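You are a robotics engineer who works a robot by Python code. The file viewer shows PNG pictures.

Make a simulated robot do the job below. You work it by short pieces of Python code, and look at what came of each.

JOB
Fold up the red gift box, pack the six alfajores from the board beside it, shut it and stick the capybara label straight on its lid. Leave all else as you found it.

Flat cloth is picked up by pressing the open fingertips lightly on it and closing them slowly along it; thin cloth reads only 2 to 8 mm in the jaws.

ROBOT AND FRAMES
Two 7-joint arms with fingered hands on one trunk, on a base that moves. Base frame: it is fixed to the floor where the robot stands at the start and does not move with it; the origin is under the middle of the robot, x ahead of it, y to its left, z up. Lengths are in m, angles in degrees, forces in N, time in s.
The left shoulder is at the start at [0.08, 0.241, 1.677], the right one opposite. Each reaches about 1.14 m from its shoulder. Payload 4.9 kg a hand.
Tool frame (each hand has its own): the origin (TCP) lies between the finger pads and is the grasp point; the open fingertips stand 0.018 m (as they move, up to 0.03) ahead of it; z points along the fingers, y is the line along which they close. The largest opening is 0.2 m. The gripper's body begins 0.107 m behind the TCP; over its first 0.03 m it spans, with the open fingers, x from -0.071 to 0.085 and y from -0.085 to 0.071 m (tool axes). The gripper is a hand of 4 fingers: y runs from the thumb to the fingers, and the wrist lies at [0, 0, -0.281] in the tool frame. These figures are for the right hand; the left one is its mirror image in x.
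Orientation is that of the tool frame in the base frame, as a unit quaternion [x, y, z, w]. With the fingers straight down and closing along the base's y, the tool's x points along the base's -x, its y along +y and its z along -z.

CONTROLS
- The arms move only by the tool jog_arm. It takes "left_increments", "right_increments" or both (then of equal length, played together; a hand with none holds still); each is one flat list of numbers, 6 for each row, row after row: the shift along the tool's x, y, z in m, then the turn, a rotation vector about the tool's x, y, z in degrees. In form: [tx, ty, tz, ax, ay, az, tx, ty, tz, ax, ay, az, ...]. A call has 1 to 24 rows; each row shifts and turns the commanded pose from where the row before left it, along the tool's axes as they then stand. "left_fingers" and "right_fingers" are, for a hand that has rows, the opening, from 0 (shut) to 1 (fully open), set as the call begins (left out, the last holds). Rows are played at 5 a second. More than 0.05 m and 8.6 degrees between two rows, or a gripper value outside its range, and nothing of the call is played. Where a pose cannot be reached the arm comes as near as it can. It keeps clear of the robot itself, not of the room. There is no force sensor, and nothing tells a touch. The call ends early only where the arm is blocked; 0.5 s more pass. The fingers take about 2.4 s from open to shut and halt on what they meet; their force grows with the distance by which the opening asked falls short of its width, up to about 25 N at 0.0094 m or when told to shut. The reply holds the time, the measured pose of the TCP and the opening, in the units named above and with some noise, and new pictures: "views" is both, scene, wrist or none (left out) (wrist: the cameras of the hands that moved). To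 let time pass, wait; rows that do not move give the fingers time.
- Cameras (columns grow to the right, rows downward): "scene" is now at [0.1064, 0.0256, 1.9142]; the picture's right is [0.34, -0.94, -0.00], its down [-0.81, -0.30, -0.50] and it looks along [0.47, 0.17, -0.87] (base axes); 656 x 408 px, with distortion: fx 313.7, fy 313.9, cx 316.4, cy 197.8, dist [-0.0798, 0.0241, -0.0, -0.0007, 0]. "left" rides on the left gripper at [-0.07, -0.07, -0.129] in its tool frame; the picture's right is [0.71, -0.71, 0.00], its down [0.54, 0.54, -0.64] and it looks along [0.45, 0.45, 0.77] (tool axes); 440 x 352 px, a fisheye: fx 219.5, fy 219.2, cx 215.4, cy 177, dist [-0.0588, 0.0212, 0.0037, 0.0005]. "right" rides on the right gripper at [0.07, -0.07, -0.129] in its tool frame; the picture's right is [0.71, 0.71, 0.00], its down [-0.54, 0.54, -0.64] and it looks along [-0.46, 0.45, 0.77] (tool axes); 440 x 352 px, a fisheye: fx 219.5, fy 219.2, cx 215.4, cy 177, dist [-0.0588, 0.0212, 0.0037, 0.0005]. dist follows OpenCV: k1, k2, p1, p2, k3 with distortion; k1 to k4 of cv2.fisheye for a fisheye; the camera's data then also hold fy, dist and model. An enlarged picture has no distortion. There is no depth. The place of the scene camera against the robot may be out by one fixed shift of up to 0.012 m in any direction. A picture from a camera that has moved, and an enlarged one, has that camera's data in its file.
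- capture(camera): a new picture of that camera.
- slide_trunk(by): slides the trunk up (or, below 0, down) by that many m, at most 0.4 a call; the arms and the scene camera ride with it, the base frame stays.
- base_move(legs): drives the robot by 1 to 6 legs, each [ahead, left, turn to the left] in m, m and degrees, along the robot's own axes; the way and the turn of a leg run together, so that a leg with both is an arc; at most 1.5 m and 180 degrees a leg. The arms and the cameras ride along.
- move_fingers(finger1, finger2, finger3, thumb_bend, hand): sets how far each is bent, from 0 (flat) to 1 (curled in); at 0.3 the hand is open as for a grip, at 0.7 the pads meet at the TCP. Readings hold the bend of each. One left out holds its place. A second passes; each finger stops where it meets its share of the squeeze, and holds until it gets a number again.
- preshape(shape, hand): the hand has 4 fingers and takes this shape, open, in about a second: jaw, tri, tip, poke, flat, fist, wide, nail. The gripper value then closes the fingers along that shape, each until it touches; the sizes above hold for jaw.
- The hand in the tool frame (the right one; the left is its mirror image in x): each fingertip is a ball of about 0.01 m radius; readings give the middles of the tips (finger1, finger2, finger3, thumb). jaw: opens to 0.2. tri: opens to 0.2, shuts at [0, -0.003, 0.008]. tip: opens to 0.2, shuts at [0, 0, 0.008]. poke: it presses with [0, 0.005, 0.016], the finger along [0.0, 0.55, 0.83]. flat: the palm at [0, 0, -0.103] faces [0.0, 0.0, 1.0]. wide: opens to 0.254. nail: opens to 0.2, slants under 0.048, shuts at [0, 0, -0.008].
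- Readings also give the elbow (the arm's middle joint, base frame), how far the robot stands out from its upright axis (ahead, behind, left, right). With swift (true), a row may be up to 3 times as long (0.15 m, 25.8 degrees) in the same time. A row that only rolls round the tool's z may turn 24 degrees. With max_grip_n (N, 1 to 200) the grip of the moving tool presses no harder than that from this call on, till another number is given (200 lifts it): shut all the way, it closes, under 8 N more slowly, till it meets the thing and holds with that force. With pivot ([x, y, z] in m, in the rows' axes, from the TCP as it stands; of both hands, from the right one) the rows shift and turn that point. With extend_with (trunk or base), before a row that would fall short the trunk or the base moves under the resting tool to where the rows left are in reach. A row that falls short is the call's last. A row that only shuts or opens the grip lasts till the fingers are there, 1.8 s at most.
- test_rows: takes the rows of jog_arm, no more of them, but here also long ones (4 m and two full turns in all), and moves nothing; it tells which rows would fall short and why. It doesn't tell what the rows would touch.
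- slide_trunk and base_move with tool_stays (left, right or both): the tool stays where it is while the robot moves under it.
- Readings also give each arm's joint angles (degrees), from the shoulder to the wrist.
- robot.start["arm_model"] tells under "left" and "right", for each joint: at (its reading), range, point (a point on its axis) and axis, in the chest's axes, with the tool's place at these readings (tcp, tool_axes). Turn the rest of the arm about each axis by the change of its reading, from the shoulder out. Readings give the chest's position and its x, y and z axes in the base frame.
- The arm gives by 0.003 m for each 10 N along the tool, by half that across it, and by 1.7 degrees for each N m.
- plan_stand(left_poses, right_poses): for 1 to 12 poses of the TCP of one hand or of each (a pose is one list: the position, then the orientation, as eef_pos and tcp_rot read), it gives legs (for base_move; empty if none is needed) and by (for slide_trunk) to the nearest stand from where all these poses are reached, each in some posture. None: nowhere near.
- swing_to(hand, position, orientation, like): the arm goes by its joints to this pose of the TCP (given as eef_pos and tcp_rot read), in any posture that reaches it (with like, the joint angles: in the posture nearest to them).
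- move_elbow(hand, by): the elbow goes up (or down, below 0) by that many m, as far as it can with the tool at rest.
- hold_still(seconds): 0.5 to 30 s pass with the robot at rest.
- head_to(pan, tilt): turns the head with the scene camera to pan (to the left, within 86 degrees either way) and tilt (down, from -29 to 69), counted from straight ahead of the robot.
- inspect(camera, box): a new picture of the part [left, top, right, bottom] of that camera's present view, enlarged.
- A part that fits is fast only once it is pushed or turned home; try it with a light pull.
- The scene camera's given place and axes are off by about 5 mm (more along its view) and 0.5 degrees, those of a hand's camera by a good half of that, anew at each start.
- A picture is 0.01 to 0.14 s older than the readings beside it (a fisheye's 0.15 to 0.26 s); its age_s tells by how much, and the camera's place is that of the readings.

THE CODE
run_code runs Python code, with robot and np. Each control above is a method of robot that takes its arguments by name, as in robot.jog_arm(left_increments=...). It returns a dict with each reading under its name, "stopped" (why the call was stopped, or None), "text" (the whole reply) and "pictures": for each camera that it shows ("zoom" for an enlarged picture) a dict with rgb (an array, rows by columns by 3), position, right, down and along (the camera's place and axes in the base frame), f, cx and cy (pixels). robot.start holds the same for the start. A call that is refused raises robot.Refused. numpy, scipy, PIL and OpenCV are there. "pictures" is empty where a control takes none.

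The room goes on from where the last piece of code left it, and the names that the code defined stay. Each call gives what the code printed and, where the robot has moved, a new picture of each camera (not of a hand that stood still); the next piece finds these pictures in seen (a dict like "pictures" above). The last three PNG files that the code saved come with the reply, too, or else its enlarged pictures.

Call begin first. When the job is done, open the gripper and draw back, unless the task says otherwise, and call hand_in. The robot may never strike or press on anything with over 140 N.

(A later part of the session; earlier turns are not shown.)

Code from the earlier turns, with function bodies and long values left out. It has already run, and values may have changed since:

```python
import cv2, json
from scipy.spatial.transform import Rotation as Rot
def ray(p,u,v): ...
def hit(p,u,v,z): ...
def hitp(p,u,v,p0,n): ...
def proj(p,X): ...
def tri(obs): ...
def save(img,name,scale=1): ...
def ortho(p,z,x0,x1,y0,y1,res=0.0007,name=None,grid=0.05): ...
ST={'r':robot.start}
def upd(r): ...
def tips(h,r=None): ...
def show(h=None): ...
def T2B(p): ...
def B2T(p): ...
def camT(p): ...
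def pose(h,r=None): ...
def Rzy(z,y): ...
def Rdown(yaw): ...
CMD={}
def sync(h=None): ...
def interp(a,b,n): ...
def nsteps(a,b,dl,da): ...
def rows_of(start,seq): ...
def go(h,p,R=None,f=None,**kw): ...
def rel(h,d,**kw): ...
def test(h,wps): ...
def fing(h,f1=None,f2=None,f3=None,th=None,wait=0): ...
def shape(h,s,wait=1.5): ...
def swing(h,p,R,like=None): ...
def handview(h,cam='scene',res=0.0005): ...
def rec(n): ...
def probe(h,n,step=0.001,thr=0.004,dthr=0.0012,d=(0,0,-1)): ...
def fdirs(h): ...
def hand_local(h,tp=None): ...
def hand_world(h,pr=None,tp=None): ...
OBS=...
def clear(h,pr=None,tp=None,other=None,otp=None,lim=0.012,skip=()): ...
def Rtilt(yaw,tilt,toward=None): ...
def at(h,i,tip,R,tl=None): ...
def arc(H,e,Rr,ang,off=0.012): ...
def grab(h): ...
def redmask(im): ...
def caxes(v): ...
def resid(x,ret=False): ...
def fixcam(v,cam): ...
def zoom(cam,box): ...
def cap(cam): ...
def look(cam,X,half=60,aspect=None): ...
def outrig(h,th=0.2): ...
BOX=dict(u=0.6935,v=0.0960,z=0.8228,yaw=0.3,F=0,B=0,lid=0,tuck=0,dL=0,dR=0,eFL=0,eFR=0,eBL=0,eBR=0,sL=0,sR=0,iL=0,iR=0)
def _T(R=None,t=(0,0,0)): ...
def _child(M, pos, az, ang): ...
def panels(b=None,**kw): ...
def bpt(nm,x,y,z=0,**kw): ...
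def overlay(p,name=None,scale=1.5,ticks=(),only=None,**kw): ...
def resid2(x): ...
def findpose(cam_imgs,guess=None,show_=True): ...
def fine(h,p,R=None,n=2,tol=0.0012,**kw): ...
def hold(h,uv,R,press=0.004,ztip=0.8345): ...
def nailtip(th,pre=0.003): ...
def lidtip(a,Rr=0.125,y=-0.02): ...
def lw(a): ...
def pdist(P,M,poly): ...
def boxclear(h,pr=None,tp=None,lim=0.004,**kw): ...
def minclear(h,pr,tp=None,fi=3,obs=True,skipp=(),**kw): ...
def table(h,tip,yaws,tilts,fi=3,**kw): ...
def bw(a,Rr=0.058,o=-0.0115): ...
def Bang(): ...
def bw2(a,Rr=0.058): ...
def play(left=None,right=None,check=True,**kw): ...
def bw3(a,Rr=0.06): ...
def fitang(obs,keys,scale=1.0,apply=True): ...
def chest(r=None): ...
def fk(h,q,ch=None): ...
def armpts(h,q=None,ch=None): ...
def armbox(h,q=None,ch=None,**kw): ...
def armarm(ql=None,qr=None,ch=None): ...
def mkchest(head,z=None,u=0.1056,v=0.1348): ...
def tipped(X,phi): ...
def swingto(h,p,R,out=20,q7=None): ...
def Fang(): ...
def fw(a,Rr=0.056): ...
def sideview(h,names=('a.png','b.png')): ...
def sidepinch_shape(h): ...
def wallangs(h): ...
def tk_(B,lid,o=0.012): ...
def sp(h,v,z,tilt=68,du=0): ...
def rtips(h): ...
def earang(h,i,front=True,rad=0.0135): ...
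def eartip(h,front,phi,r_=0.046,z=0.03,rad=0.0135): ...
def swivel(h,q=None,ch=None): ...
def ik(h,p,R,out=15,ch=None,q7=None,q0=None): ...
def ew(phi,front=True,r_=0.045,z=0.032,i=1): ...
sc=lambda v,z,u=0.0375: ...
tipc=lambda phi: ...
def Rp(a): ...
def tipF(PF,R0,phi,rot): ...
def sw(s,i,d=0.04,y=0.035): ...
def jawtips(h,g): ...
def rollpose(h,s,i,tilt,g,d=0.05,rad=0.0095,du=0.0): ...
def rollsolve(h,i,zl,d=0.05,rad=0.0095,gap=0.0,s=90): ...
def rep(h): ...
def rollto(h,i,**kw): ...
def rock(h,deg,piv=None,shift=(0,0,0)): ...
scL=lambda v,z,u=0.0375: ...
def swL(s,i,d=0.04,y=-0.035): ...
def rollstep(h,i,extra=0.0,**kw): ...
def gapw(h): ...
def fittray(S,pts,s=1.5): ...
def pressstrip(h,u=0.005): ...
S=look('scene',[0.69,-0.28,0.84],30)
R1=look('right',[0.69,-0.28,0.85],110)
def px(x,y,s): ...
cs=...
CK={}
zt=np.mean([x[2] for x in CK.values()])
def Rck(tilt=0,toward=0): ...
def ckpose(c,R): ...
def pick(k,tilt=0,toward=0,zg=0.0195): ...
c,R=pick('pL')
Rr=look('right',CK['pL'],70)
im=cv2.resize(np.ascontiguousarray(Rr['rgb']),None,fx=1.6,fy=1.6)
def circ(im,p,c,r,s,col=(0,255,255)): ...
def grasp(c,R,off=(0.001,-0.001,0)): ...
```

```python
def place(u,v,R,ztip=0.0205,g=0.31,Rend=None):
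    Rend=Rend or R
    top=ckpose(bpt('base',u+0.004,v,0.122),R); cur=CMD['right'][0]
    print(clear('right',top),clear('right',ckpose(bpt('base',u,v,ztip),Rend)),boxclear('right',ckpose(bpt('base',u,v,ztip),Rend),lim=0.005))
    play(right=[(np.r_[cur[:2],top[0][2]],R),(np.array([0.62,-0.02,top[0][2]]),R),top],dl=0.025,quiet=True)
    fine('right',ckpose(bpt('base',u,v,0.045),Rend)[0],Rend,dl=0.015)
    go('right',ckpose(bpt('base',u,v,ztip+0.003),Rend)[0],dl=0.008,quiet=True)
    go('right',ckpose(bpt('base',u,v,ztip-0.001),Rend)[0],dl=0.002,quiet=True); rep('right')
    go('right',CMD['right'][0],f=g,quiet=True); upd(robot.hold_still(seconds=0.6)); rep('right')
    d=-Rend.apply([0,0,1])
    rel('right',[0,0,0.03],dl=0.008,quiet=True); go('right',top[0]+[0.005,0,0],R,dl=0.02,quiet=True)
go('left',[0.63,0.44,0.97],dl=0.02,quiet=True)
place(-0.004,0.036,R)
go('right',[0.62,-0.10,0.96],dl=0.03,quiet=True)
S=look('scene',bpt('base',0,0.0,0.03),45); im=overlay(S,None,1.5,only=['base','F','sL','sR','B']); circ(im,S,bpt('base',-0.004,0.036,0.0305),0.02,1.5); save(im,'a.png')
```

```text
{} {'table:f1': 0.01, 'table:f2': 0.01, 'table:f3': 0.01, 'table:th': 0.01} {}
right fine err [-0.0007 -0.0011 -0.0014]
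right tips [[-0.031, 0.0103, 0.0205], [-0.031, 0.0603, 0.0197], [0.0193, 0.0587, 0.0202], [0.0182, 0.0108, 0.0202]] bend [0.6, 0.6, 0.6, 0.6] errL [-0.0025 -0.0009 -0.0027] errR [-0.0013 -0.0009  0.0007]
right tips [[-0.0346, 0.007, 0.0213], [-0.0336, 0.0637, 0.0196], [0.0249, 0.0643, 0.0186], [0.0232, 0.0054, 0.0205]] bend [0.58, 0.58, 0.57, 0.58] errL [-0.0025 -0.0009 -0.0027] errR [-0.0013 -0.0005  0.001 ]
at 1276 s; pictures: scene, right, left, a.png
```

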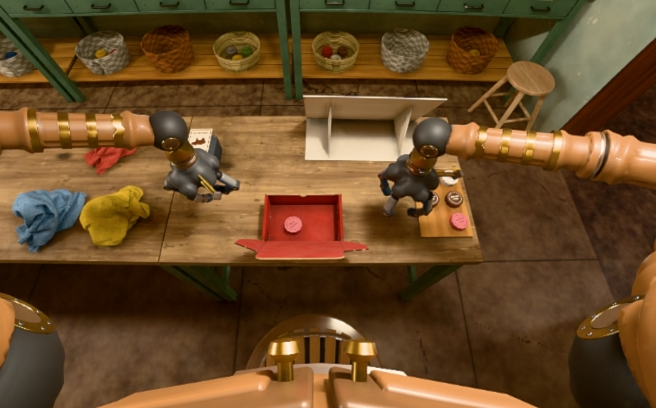

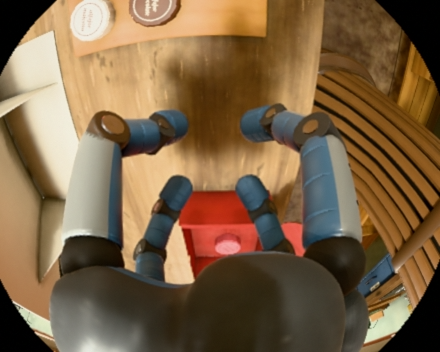

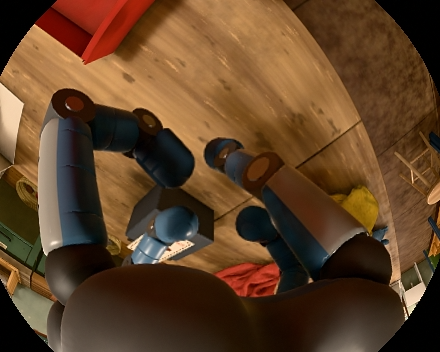

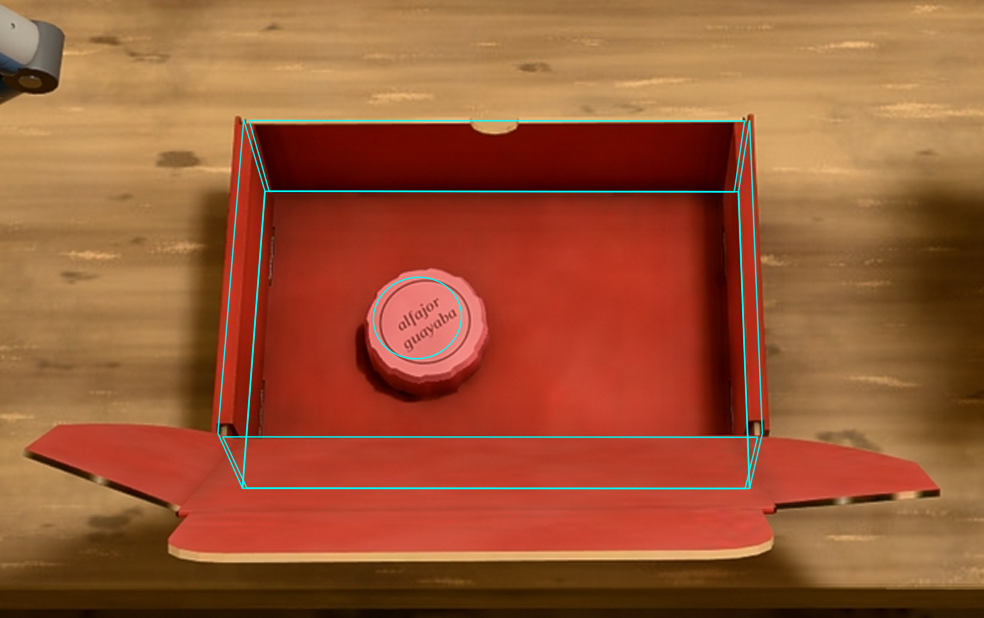

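```python
from scipy.ndimage import map_coordinates, gaussian_filter
def ring(p,c0,z,w=0.02,r0=0.0208):
    g=gaussian_filter(np.asarray(p['rgb'],float).mean(2),0.7); a=np.linspace(0,2*np.pi,48,endpoint=False); best=(0,None)
    def score(c):
        vals=[]
        for r_ in (r0-0.0017,r0,r0+0.0017):
            W=np.c_[c[0]+r_*np.cos(a),c[1]+r_*np.sin(a),np.full(48,z)]; q=proj(p,W); vals.append(map_coordinates(g,[q[:,1],q[:,0]],order=1))
        d=vals[1]-(vals[0]+vals[2])/2; return abs(np.clip(d,-25,25).mean())
    c=np.array(c0[:2],float)
    for st,ww in ((0.001,w),(0.0003,0.0012)):
        G=[(score(c+[x,y]),x,y) for x in np.arange(-ww,ww+1e-9,st) for y in np.arange(-ww,ww+1e-9,st)]
        s,x,y=max(G); c=c+[x,y]
    return np.r_[c,z],s
def tobox(X): return (np.linalg.inv(panels()['base'][0])@np.r_[X,1])[:3]
def findck(guess,S=None,name='a.png',w=0.015):
    S=S or look('scene',bpt('base',0,0.0,0.03),45); im=overlay(S,None,1.5,only=['base','F','sL','sR','B']); out=[]
    for g in guess:
        X,s=ring(S,bpt('base',g[0],g[1],0),0.8515,w); out.append(tobox(X)[:2]); circ(im,S,X,0.0208,1.5); print('cookie',out[-1].round(4),round(s,1))
    save(im,name); return out
fittray(S,[(238,117),(751,115),(214,431),(768,433)])
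ck=findck([(-0.005,0.033)],S)
fing('left',th=0.1,wait=1.5); TLp=np.array(ST['r']['left_fingertips'][3]); print(ST['r']['left_fingertips'])
RP=Rtilt(0,33,toward=0)
st=lambda u,v,z: at('left',3,bpt('base',u,v,z),RP,tl=TLp)
for a in ((0.03,0.0,0.016),(-0.015,0.04,0.016),(-0.015,-0.04,0.016),(0.045,0,0.016),(0.02,-0.045,0.016),(0.02,0.045,0.016),(0.03,0,0.1)):
    q,e,ea=ik('left',st(*a)[0],RP,out=70,q0=ST['r']['left_joint angles'])
    print(a,boxclear('left',st(*a),lim=0.012),clear('left',st(*a)),q.round(0),round(e,4),armbox('left',q))
```

```text
{'u': np.float64(0.599), 'v': np.float64(0.1711), 'yaw': np.float64(0.6191)} res mm [2.1 1.6 1.7 2.8]
cookie [-0.0067  0.0323] 22.7
[[-0.034, -0.0001, -0.0387], [0.0002, 0.0338, -0.0393], [0.0342, 0.0001, -0.0389], [-0.0001, -0.1469, -0.015]]
(0.03, 0.0, 0.016) {'base:thT': 0.005} {'table:th': 0.006} [  38.   52. -112.  102.   15.  -75.   83.] 0.0 (0.13, 'tuck')
(-0.015, 0.04, 0.016) {'base:thT': 0.005} {'table:th': 0.006} [  47.   52. -119.  110.   11.  -76.   84.] 0.0 (0.099, 'tuck')
(-0.015, -0.04, 0.016) {'base:thT': 0.005} {'table:th': 0.006} [  33.   52. -114.  105.   13.  -79.   90.] 0.0 (0.099, 'tuck')
(0.045, 0, 0.016) {'base:thT': 0.005} {'table:th': 0.006} [  37.   52. -110.  100.   15.  -74.   82.] 0.0 (0.139, 'tuck')
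(0.02, -0.045, 0.016) {'base:thT': 0.005} {'table:th': 0.006} [  31.   52. -110.  100.   15.  -77.   87.] 0.0 (0.124, 'tuck')
(0.02, 0.045, 0.016) {'base:thT': 0.005} {'table:th': 0.006} [  46.   52. -115.  106.   13.  -73.   80.] 0.0 (0.126, 'tuck')
(0.03, 0, 0.1) {} {} [  38.   56. -107.  111.   20.  -82.   82.] 0.0 (0.178, 'tuck')
at 1279 s; pictures: scene, left, a.png
```

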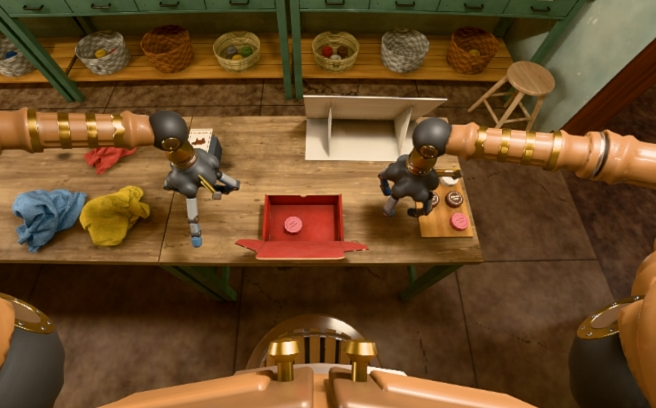

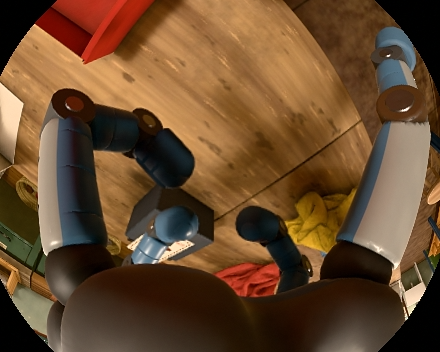

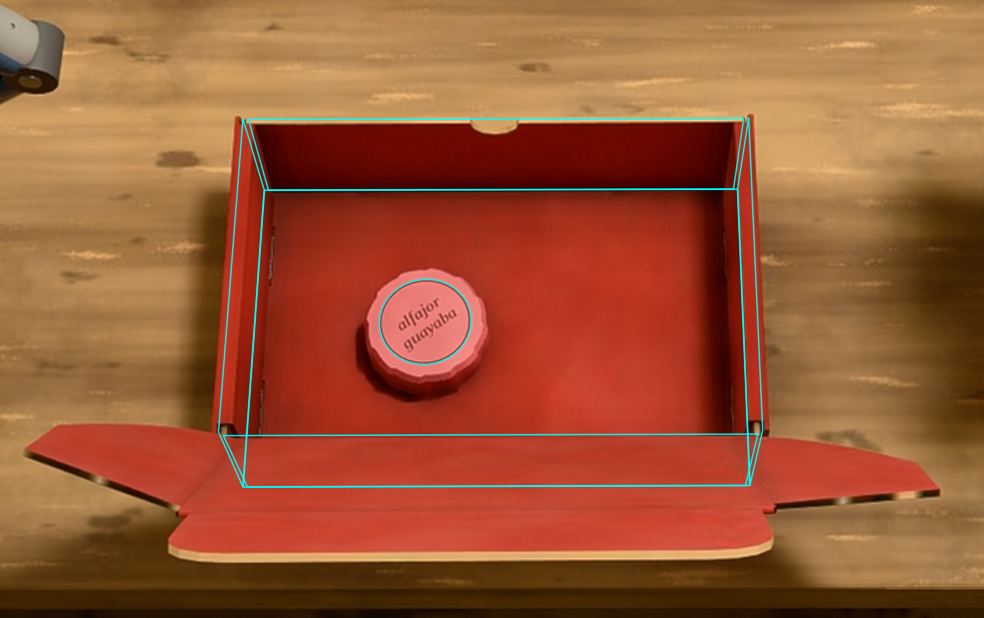

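```python
ZS=0.0165
def push(c,tgt,stages=(0.5,1.0),cam='left',name='b.png',lift=True):
    c=np.array(c,float); tgt=np.array(tgt,float)
    d=(tgt-c)/np.linalg.norm(tgt-c); s0=c-d*0.045
    play(left=[st(s0[0],s0[1],0.105)],dl=0.03,da=8,quiet=True)
    fine('left',st(s0[0],s0[1],0.05)[0],RP,dl=0.02)
    def see(c):
        P=look(cam,bpt('base',c[0],c[1],0.03),70); X,s=ring(P,bpt('base',c[0],c[1],0),0.8515,0.012)
        im=cv2.resize(np.ascontiguousarray(P['rgb']),None,fx=1.4,fy=1.4); circ(im,P,X,0.0208,1.4); print('  seen',tobox(X)[:2].round(4),round(s,1),'tip',tobox(tips('left')[3]).round(4))
        return (tobox(X)[:2] if s>5 else c),im
    c,im=see(c); ims=[im]
    for k,f in enumerate(stages):
        d=(tgt-c)/np.linalg.norm(tgt-c); s0=c-d*(0.044 if k==0 else 0.0405)
        off=(pose('left')[0]-CMD['left'][0])*0
        if k==0: play(left=[st(s0[0],s0[1],0.05),st(s0[0],s0[1],ZS)],dl=0.01,quiet=True)
        else: play(left=[st(*(c-dprev*0.0415),ZS),st(s0[0],s0[1],ZS)],dl=0.006,quiet=True)
        e=c+(tgt-c)*f; s1=e-d*0.0372
        play(left=[st(s1[0],s1[1],ZS)],dl=0.005,quiet=True); dprev=d
        c,im=see(e); ims.append(im)
    if lift:
        s2=s1-d*0.006; play(left=[st(s2[0],s2[1],ZS+0.002),st(s2[0]+0.002,s2[1],0.105)],dl=0.015,quiet=True)
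    save(np.hstack(ims[-2:]),name); return c
play(left=[st(0.04,0.22,0.13)],dl=0.03,da=8)
push(ck[0],(-0.040,0.069))
play(left=[st(0.04,0.22,0.13)],dl=0.03,quiet=True)
ck=findck([(-0.04,0.069)])
```

```text
left at [0.7645 0.3928 1.0198] err [-0.0036  0.0012  0.0014] 0.6 deg
left fine err [-0.0002  0.0001 -0.0007]
  seen [-0.0057  0.0316] 7.9 tip [ 0.0233 -0.0019  0.0492]
  seen [-0.0169  0.0472] 7.2 tip [0.0019 0.0209 0.0159]
  seen [-0.0352  0.0673] 7.3 tip [-0.0129  0.0413  0.0172]
cookie [-0.036   0.0694] 21.4
at 1295 s; pictures: scene, left, b.png, a.png
```

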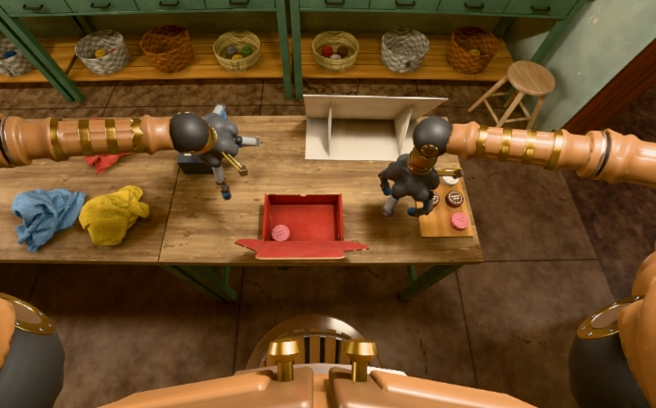

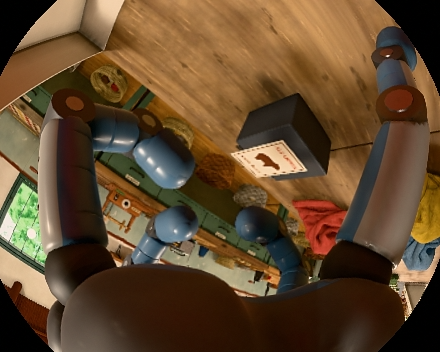

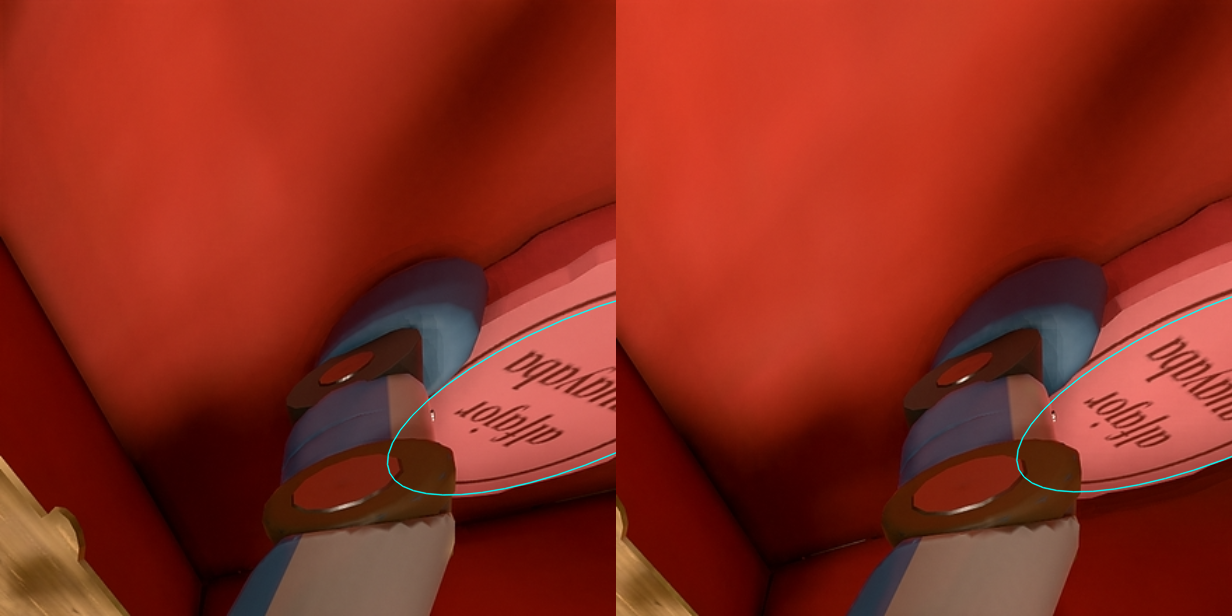

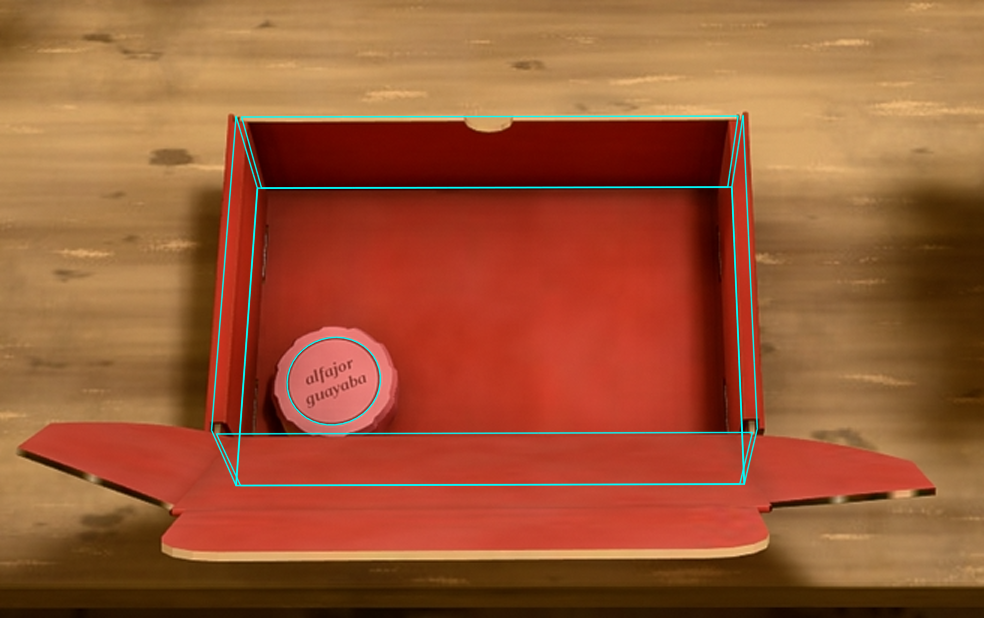

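```python
def relook(k):
    P=look('right',CK[k],70); X,s=ring(P,CK[k],0.859,0.008)
    im=cv2.resize(np.ascontiguousarray(P['rgb']),None,fx=1.4,fy=1.4); circ(im,P,X,0.0208,1.4); save(im,'c.png')
    print(k,'off',(X-CK[k])[:2].round(4),round(s,1)); return (X-CK[k])[:2] if s>5 else np.zeros(2)
c,R=pick('wL'); o=relook('wL')
grasp(c,R,off=(o[0],o[1],0))
assert 0.045<ST['r']['right_finger_gap']<0.06
place(-0.004,-0.035,R)
go('right',[0.62,-0.10,0.96],dl=0.03,quiet=True)
ck=findck([(-0.036,0.069),(-0.005,-0.036)])
```

```text
right fine err [-0.     -0.0001  0.    ]
wL off [0.0026 0.0026] 6.2
right fine err [0.0001 0.001  0.0003]
gap 0.0513 [[0.0359, -0.0001, 0.0084], [-0.0003, 0.0335, 0.0083], [-0.0333, 0.0003, 0.0091], [0.0, -0.0356, 0.008]]
gap 0.051
{} {'table:f1': 0.01, 'table:f2': 0.01, 'table:f3': 0.009, 'table:th': 0.01} {}
right fine err [-0.0008  0.0008  0.0004]
right tips [[-0.0293, -0.0592, 0.0213], [-0.0267, -0.0099, 0.0211], [0.0211, -0.0107, 0.0206], [0.0218, -0.0598, 0.0222]] bend [0.6, 0.6, 0.6, 0.59] errL [-0.0031  0.0001  0.0014] errR [0.0004 0.0009 0.0021]
right tips [[-0.033, -0.0623, 0.0217], [-0.0307, -0.006, 0.0213], [0.0258, -0.0059, 0.0209], [0.0251, -0.0637, 0.0209]] bend [0.58, 0.58, 0.57, 0.57] errL [-0.0031  0.0001  0.0014] errR [0.0005 0.0007 0.0016]
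cookie [-0.036   0.0697] 21.2
cookie [-0.0037 -0.0377] 23.6
at 1322 s; pictures: scene, c.png, a.png
```

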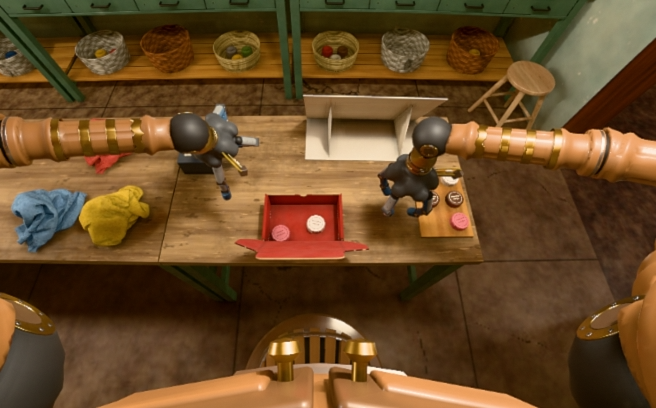

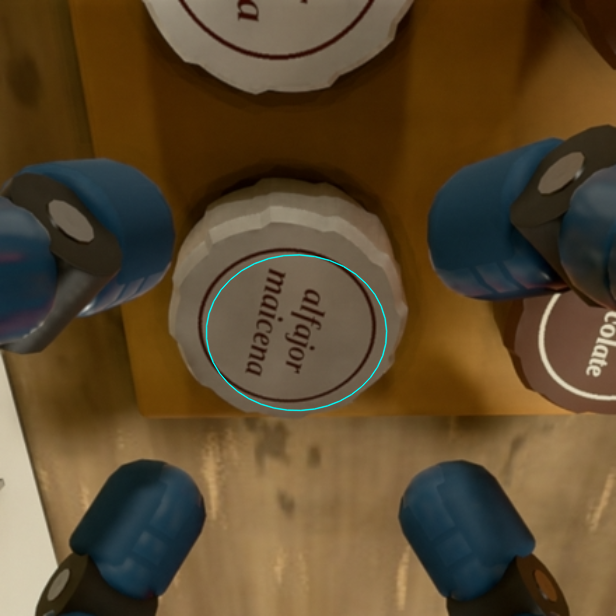

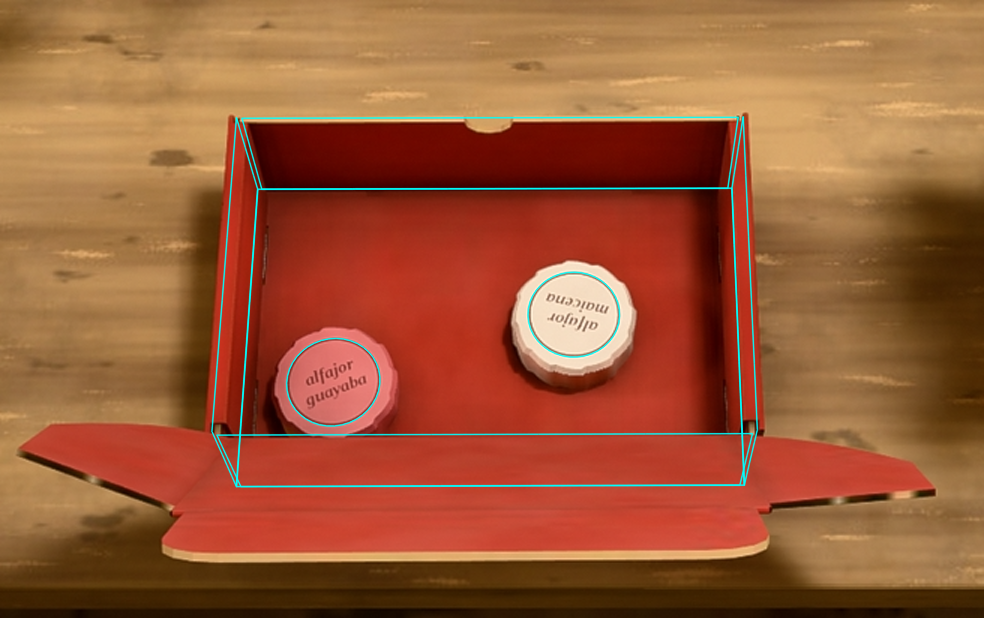

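```python
def push1(c,tgt,cd=0.0355):
    c=np.array(c,float); tgt=np.array(tgt,float)
    d=(tgt-c)/np.linalg.norm(tgt-c); s0=c-d*0.044; s1=tgt-d*cd; s2=s1-d*0.006
    print(clear('left',st(s1[0],s1[1],ZS)),boxclear('left',st(s0[0],s0[1],ZS)),boxclear('left',st(s1[0],s1[1],ZS)))
    play(left=[st(s0[0],s0[1],0.105)],dl=0.03,da=8,quiet=True)
    fine('left',st(s0[0],s0[1],0.045)[0],RP,dl=0.02)
    play(left=[st(s0[0],s0[1],ZS)],dl=0.01,quiet=True); print('tip',tobox(tips('left')[3]).round(4),s0.round(4))
    play(left=[st(s1[0],s1[1],ZS)],dl=0.005,quiet=True); print('tip',tobox(tips('left')[3]).round(4),s1.round(4))
    play(left=[st(s2[0],s2[1],ZS+0.002),st(s2[0]+0.002,s2[1],0.105)],dl=0.015,quiet=True)
def parkL(): play(left=[st(0.04,0.22,0.13)],dl=0.03,quiet=True)
c,R=pick('cL')
push1(ck[1],(-0.039,-0.069)); parkL()
ck=findck([(-0.036,0.069),(-0.039,-0.069)])
```

```text
right fine err [ 0.0005 -0.0003 -0.0005]
{'table:th': 0.006} {} {}
left fine err [-0.0006 -0.0009 -0.0001]
tip [ 0.0289 -0.0104  0.0172] [ 0.0292 -0.0085]
tip [-0.0133 -0.0467  0.0161] [-0.0124 -0.0454]
cookie [-0.036   0.0693] 21.2
cookie [-0.0428 -0.074 ] 22.1
at 1340 s; pictures: scene, right, left, a.png
```

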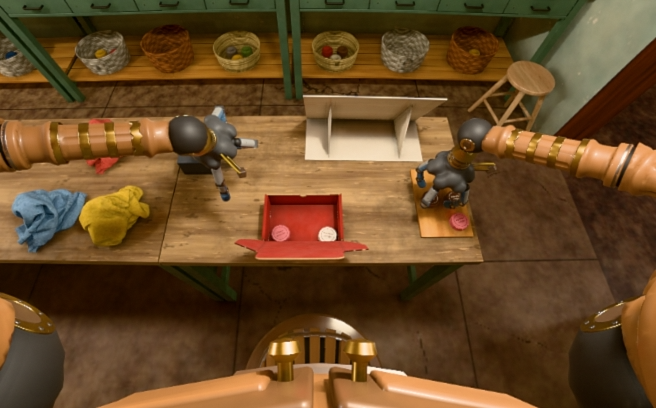

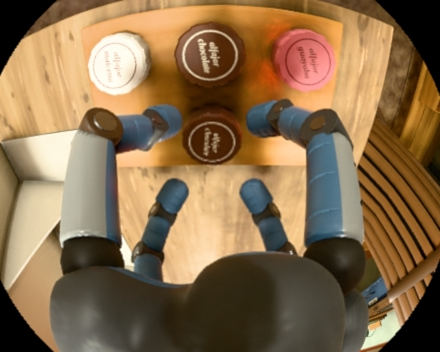

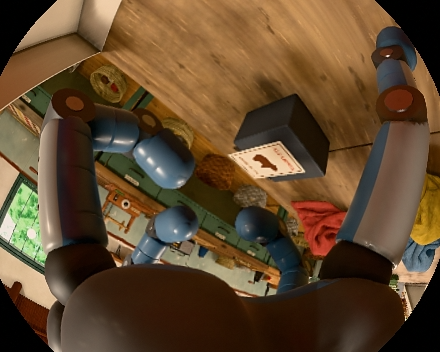

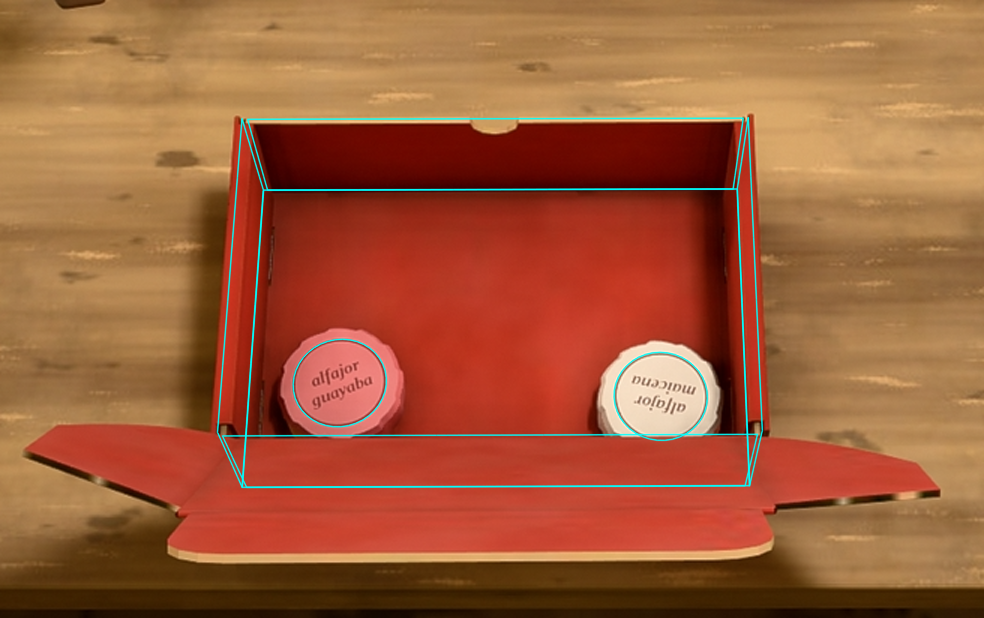

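```python
_fixcam0=fixcam
def fixcam(v,cam):
    v=_fixcam0(v,cam)
    if cam=='scene': v=dict(v); v['position']=np.array(v['position'])+[0,0.0026,0]
    return v
BOX['v']+=0.0026
o=relook('cL'); c=np.r_[CK['cL'][:2],0.8295+0.0195]
grasp(c,R,off=(o[0],o[1],0))
assert 0.045<ST['r']['right_finger_gap']<0.06
place(0.002,-0.001,R)
go('right',[0.62,-0.10,0.96],dl=0.03,quiet=True)
ck=findck([(-0.036,0.069),(-0.043,-0.074),(0.002,0)])
```

```text
cL off [0.002 0.001] 10.8
right fine err [-0.0019  0.001  -0.0002]
gap 0.0524 [[0.0363, 0.0004, 0.008], [-0.0001, 0.0356, 0.0085], [-0.0345, -0.0004, 0.0079], [0.0, -0.0353, 0.0074]]
gap 0.0522
{} {'table:f1': 0.01, 'table:f2': 0.01, 'table:f3': 0.009, 'table:th': 0.011} {}
right fine err [ 0.0008 -0.0001  0.0001]
right tips [[-0.0236, -0.0262, 0.0192], [-0.0228, 0.0246, 0.0185], [0.0278, 0.0226, 0.0187], [0.0265, -0.0264, 0.0198]] bend [0.6, 0.6, 0.6, 0.59] errL [-0.0029  0.0037 -0.0017] errR [-0.0001  0.     -0.0004]
right tips [[-0.0268, -0.0287, 0.0186], [-0.0256, 0.0274, 0.0199], [0.0309, 0.0242, 0.0177], [0.0299, -0.0296, 0.0187]] bend [0.58, 0.58, 0.58, 0.57] errL [-0.0029  0.0037 -0.0017] errR [-0.0001 -0.0001 -0.0006]
cookie [-0.0377  0.0733] 21.2
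cookie [-0.043 -0.074] 23.0
cookie [ 0.0023 -0.0013] 25.0
at 1362 s; pictures: scene, right, c.png, a.png
```

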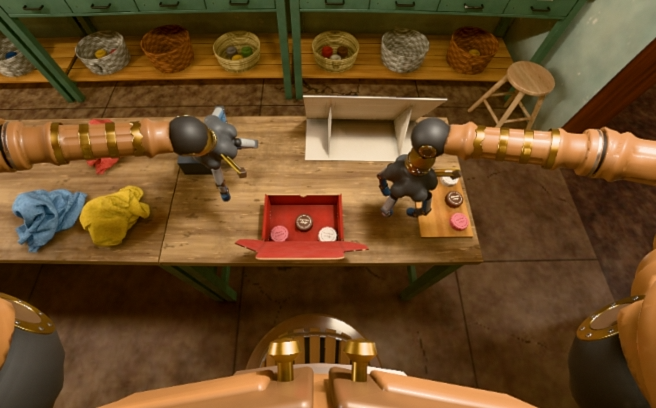

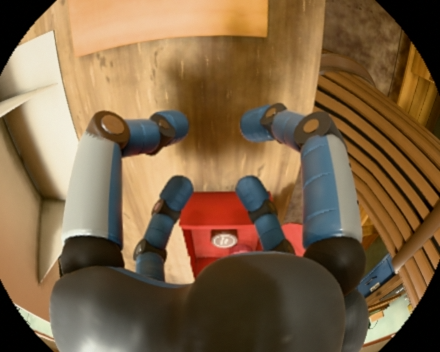

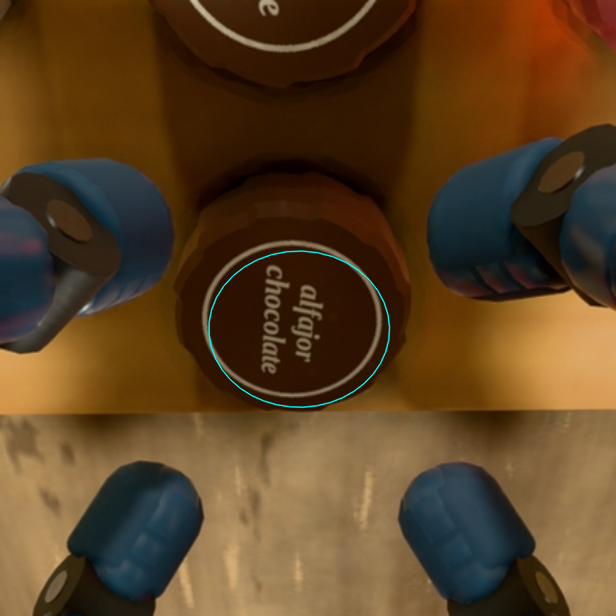

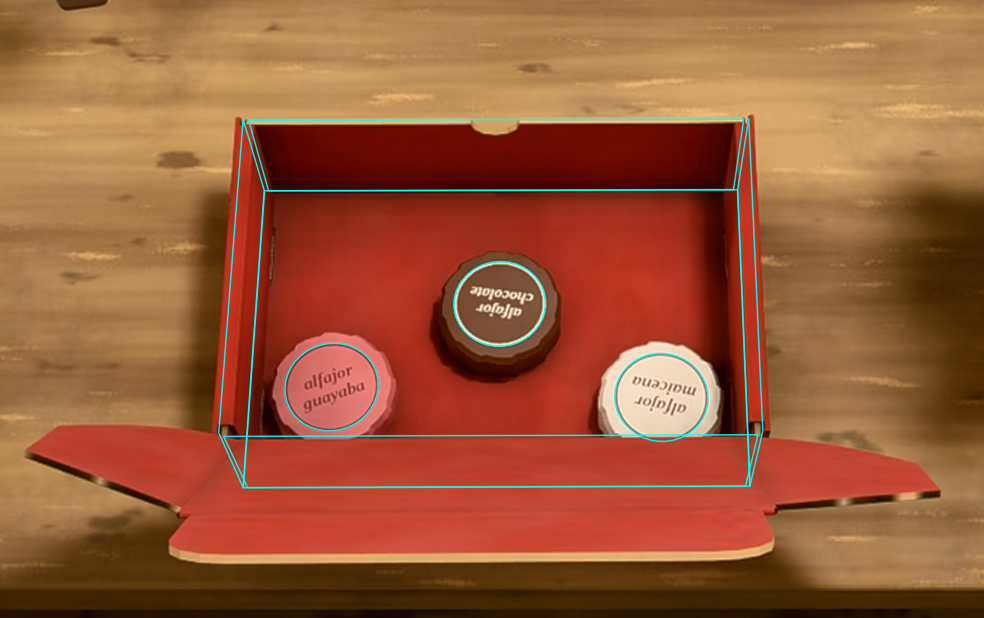

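```python
c,R=pick('pR',tilt=8,toward=0,zg=0.0185)
push1(ck[2],(-0.042,-0.001),cd=0.0383); parkL()
ck=findck([(-0.038,0.073),(-0.043,-0.074),(-0.042,0)])
o=relook('pR')
```

```text
right fine err [-0.0003  0.0004  0.0005]
{'table:th': 0.006} {} {}
left fine err [ 0.0002 -0.001  -0.0006]
tip [ 0.0472 -0.0025  0.0154] [ 0.0463 -0.0016]
tip [-0.0035 -0.0018  0.0154] [-0.0037 -0.0013]
cookie [-0.0377  0.0733] 22.8
cookie [-0.043 -0.074] 22.4
cookie [-0.0407 -0.0013] 25.0
pR off [ 0.0004 -0.0034] 4.8
at 1378 s; pictures: scene, right, a.png, c.png
```

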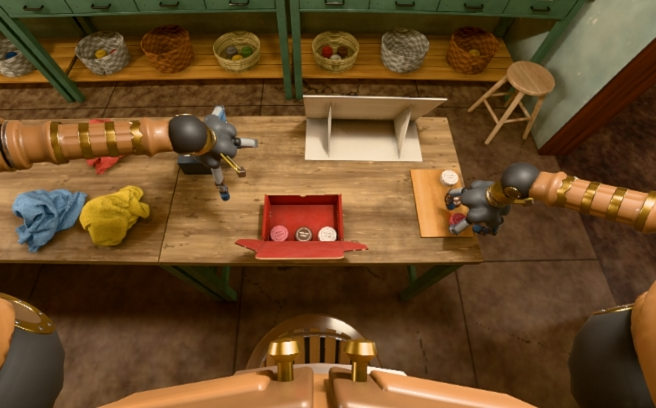

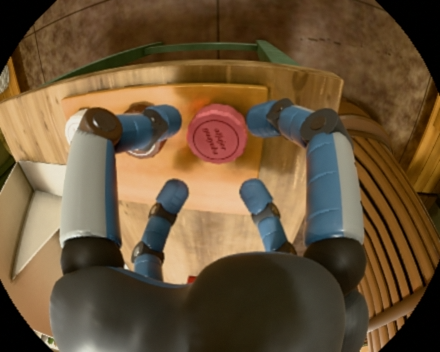

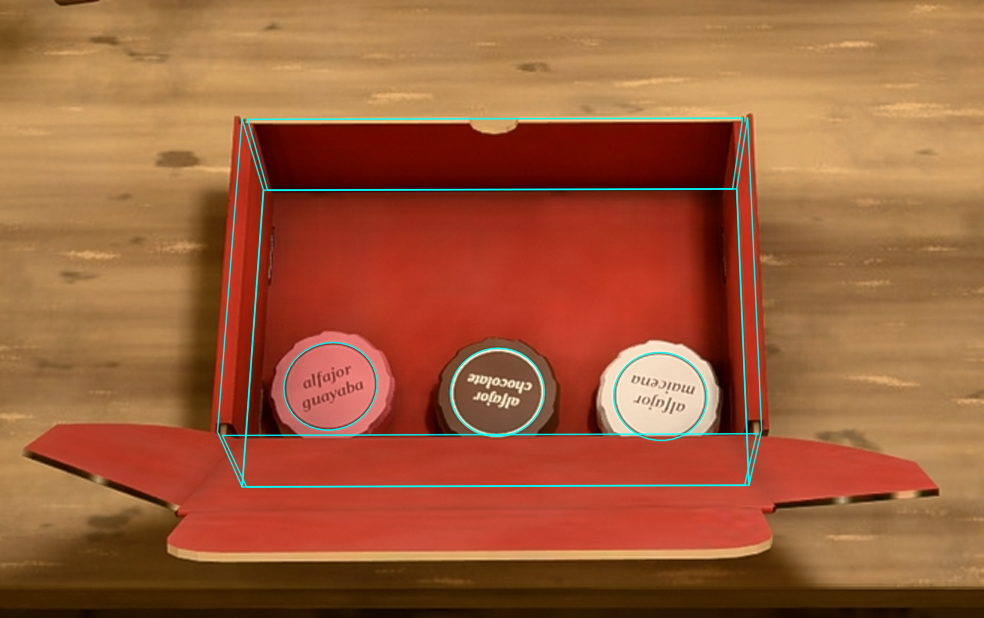

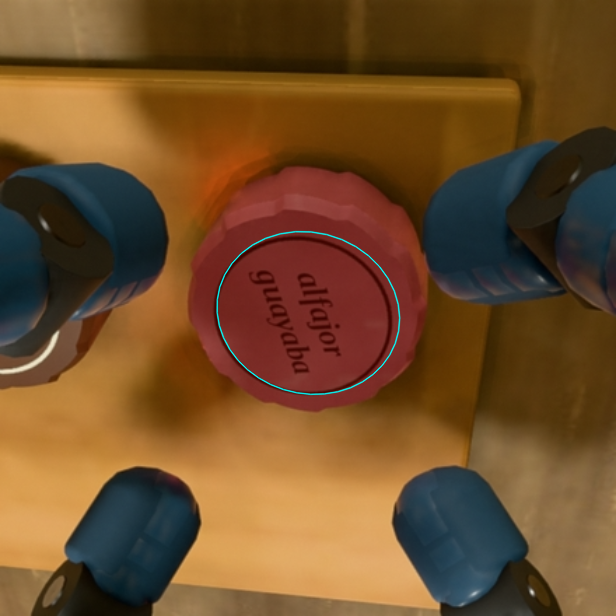

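```python
grasp(c,R,off=(0.001,-0.0028,0))
assert 0.045<ST['r']['right_finger_gap']<0.06
place(0.018,0.001,R,ztip=0.0195,g=0.30)
go('right',[0.62,-0.10,0.96],dl=0.03,quiet=True)
ck=findck([(-0.038,0.073),(-0.043,-0.074),(-0.041,0),(0.018,0)])
```

```text
Traceback (most recent call last):
  File "code40", line 8, in fine
    rel(h,e,quiet=True)
    ~~~^^^^^^^^^^^^^^^^
  File "code8", line 62, in rel
    def rel(h,d,**kw): return go(h,CMD[h][0]+np.array(d,float),**kw)
                              ~~^^^^^^^^^^^^^^^^^^^^^^^^^^^^^^^^^^^^
  File "code8", line 61, in go
    return play(**{h:[(p,R)],h[0]+'f':f},**kw)
  File "code60", line 17, in play
    if d.min()<0.001: raise RuntimeError('check: %s %s would hit %s by %.3f at %s'%(h,N[d.argmin()],k,d.min(),pr[0]))
                      ^^^^^^^^^^^^^^^^^^^^^^^^^^^^^^^^^^^^^^^^^^^^^^^^^^^^^^^^^^^^^^^^^^^^^^^^^^^^^^^^^^^^^^^^^^^^^^^
RuntimeError: check: right f1 would hit board by 0.001 at [ 0.6031 -0.3231  0.8549]
at 1379 s; pictures: scene, right
```

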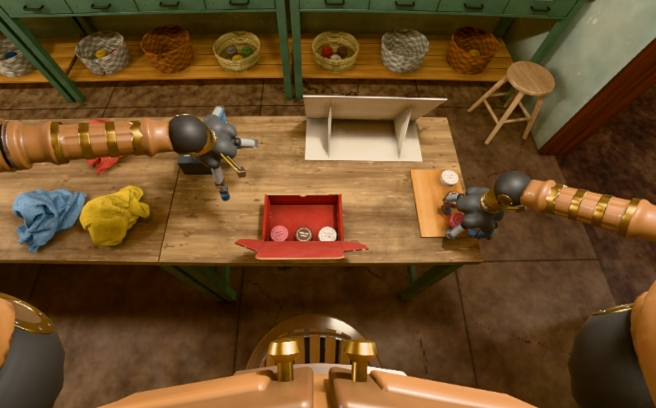

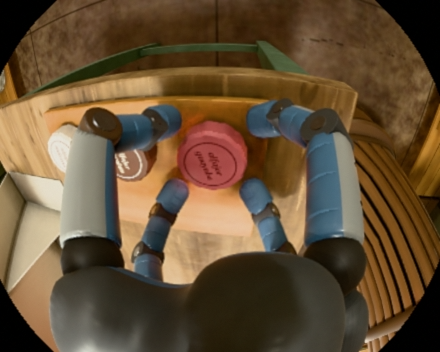

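```python
OBS['board']=([0.556,-0.365,0.8],[0.807,-0.191,0.828])
print(tips('right'))
go('right',CMD['right'][0],f=0.0,grip=5,quiet=True); upd(robot.hold_still(seconds=1.0))
print('gap',ST['r']['right_finger_gap'],tips('right').round(4))
rel('right',[0,0,0.012],dl=0.004,quiet=True); rel('right',[0,0,0.04],dl=0.012,quiet=True)
print('gap',ST['r']['right_finger_gap']); save(cap('right')['rgb'],'c.png',1.6)
assert 0.045<ST['r']['right_finger_gap']<0.06
zt=0.0205
place(0.018,0.001,R,ztip=zt,g=0.30)
go('right',[0.62,-0.10,0.96],dl=0.03,quiet=True)
ck=findck([(-0.038,0.073),(-0.043,-0.074),(-0.041,0),(0.018,0)])
```

```text
[[ 0.5662 -0.3532  0.8443]
 [ 0.5668 -0.2868  0.8442]
 [ 0.6327 -0.2865  0.8533]
 [ 0.6319 -0.3534  0.8541]]
gap 0.0541 [[ 0.575  -0.3453  0.8438]
 [ 0.577  -0.2955  0.8433]
 [ 0.6256 -0.2949  0.8497]
 [ 0.6271 -0.3457  0.851 ]]
gap 0.0543
{} {'table:f1': 0.007, 'table:f2': 0.007} {}
right fine err [-0.0008 -0.0005 -0.0001]
right tips [[-0.0082, -0.0266, 0.0158], [-0.0069, 0.0245, 0.0155], [0.0421, 0.0238, 0.0211], [0.043, -0.0269, 0.0223]] bend [0.6, 0.6, 0.6, 0.59] errL [-0.0014  0.0016 -0.0024] errR [-0.0011 -0.0011 -0.0011]
right tips [[-0.0096, -0.0271, 0.0139], [-0.0085, 0.0268, 0.015], [0.0453, 0.0272, 0.0235], [0.0443, -0.0274, 0.0222]] bend [0.58, 0.59, 0.59, 0.58] errL [-0.0015  0.0016 -0.0024] errR [-0.0003 -0.0006 -0.0004]
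cookie [-0.039   0.0764] 19.9
cookie [-0.0424 -0.0736] 22.1
cookie [-0.0403 -0.0007] 25.0
cookie [ 0.0183 -0.    ] 20.9
at 1400 s; pictures: scene, right, c.png, a.png
```

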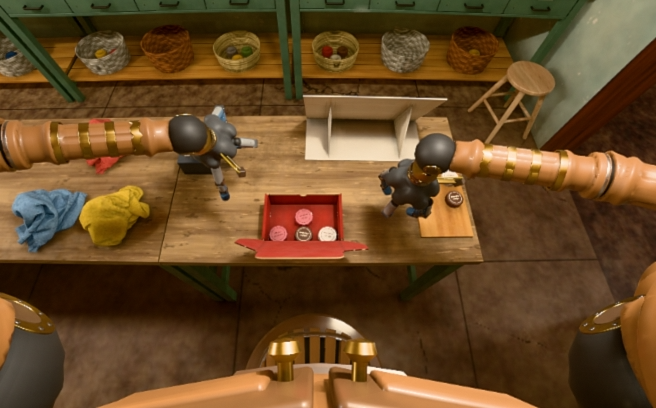

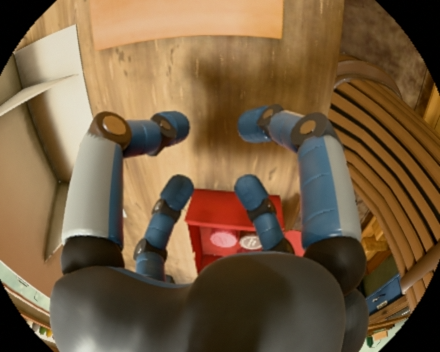

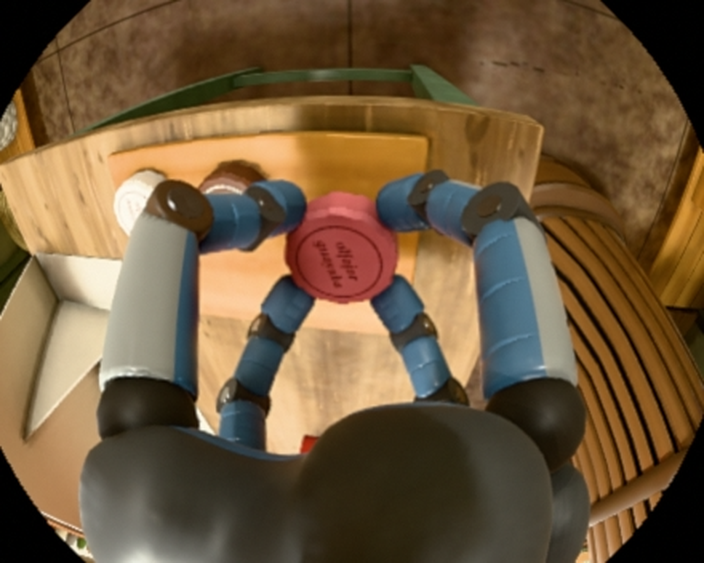

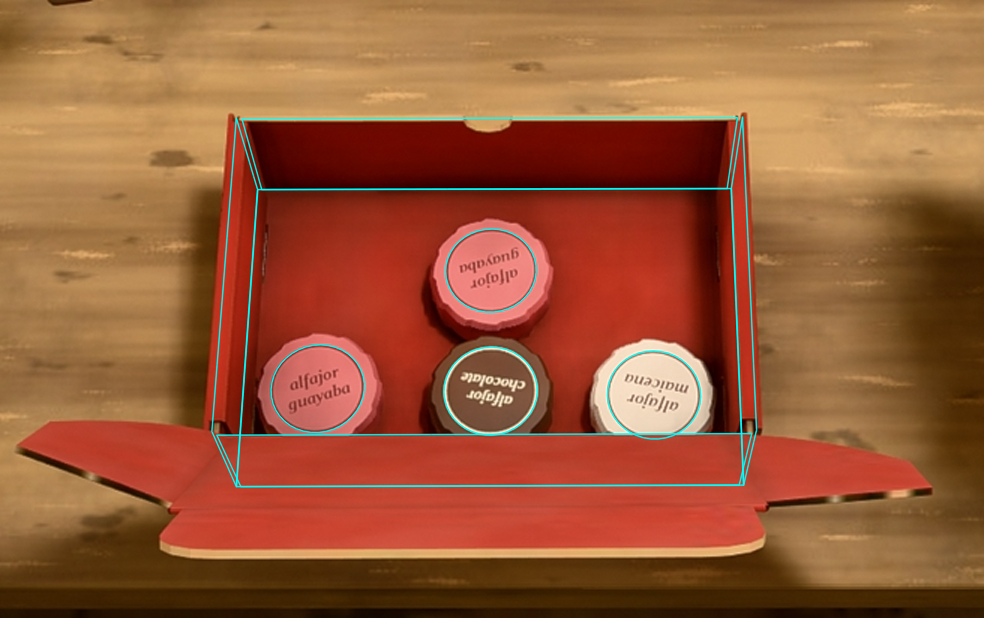

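```python
c,R=pick('wR',tilt=8,toward=0,zg=0.0195)
def drag(c,d,press=0.0025):
    play(left=[st(c[0],c[1],0.105)],dl=0.03,da=8,quiet=True)
    print(boxclear('left',st(c[0],c[1],0.04)))
    fine('left',st(c[0],c[1],0.05)[0],RP,dl=0.02)
    for k in range(9):
        rel('left',[0,0,-0.0015],quiet=True); lag=pose('left')[0][2]-CMD['left'][0][2]; t=tobox(tips('left')[3])
        print(k,t.round(4),round(lag,4),round(0.05-0.0015*(k+1),4))
        if t[2]-(0.05-0.0015*(k+1))>press: break
    rel('left',Rot.from_euler('z',BOX['yaw'],degrees=True).apply([d[0],d[1],0]),dl=0.002,quiet=True); print(tobox(tips('left')[3]).round(4))
    rel('left',[0,0,0.015],dl=0.004,quiet=True); rel('left',[0.01,0,0.055],dl=0.02,quiet=True)
drag(ck[0],(0,-0.009)); parkL()
ck=findck([(-0.039,0.07),(-0.043,-0.074),(-0.041,0),(0.018,0)])
```

```text
right fine err [-0.0005 -0.0007  0.0016]
{}
left fine err [-0.0007 -0.0005  0.0003]
0 [-0.0405  0.0762  0.0478] -0.0004 0.0485
1 [-0.0398  0.0753  0.0461] -0.0006 0.047
2 [-0.04    0.0766  0.0446] -0.0006 0.0455
3 [-0.0397  0.0773  0.0439] 0.0002 0.044
4 [-0.0385  0.075   0.0425] 0.0003 0.0425
5 [-0.039   0.0743  0.0402] -0.0005 0.041
6 [-0.0372  0.0761  0.0384] -0.0008 0.0395
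7 [-0.0378  0.0758  0.036 ] -0.0017 0.038
8 [-0.0386  0.0766  0.0358] -0.0008 0.0365
[-0.0379  0.0676  0.0362]
cookie [-0.0389  0.0763] 20.5
cookie [-0.0424 -0.0737] 23.0
cookie [-0.0403 -0.0007] 25.0
cookie [ 0.018  -0.0003] 21.9
at 1419 s; pictures: scene, right, a.png
```

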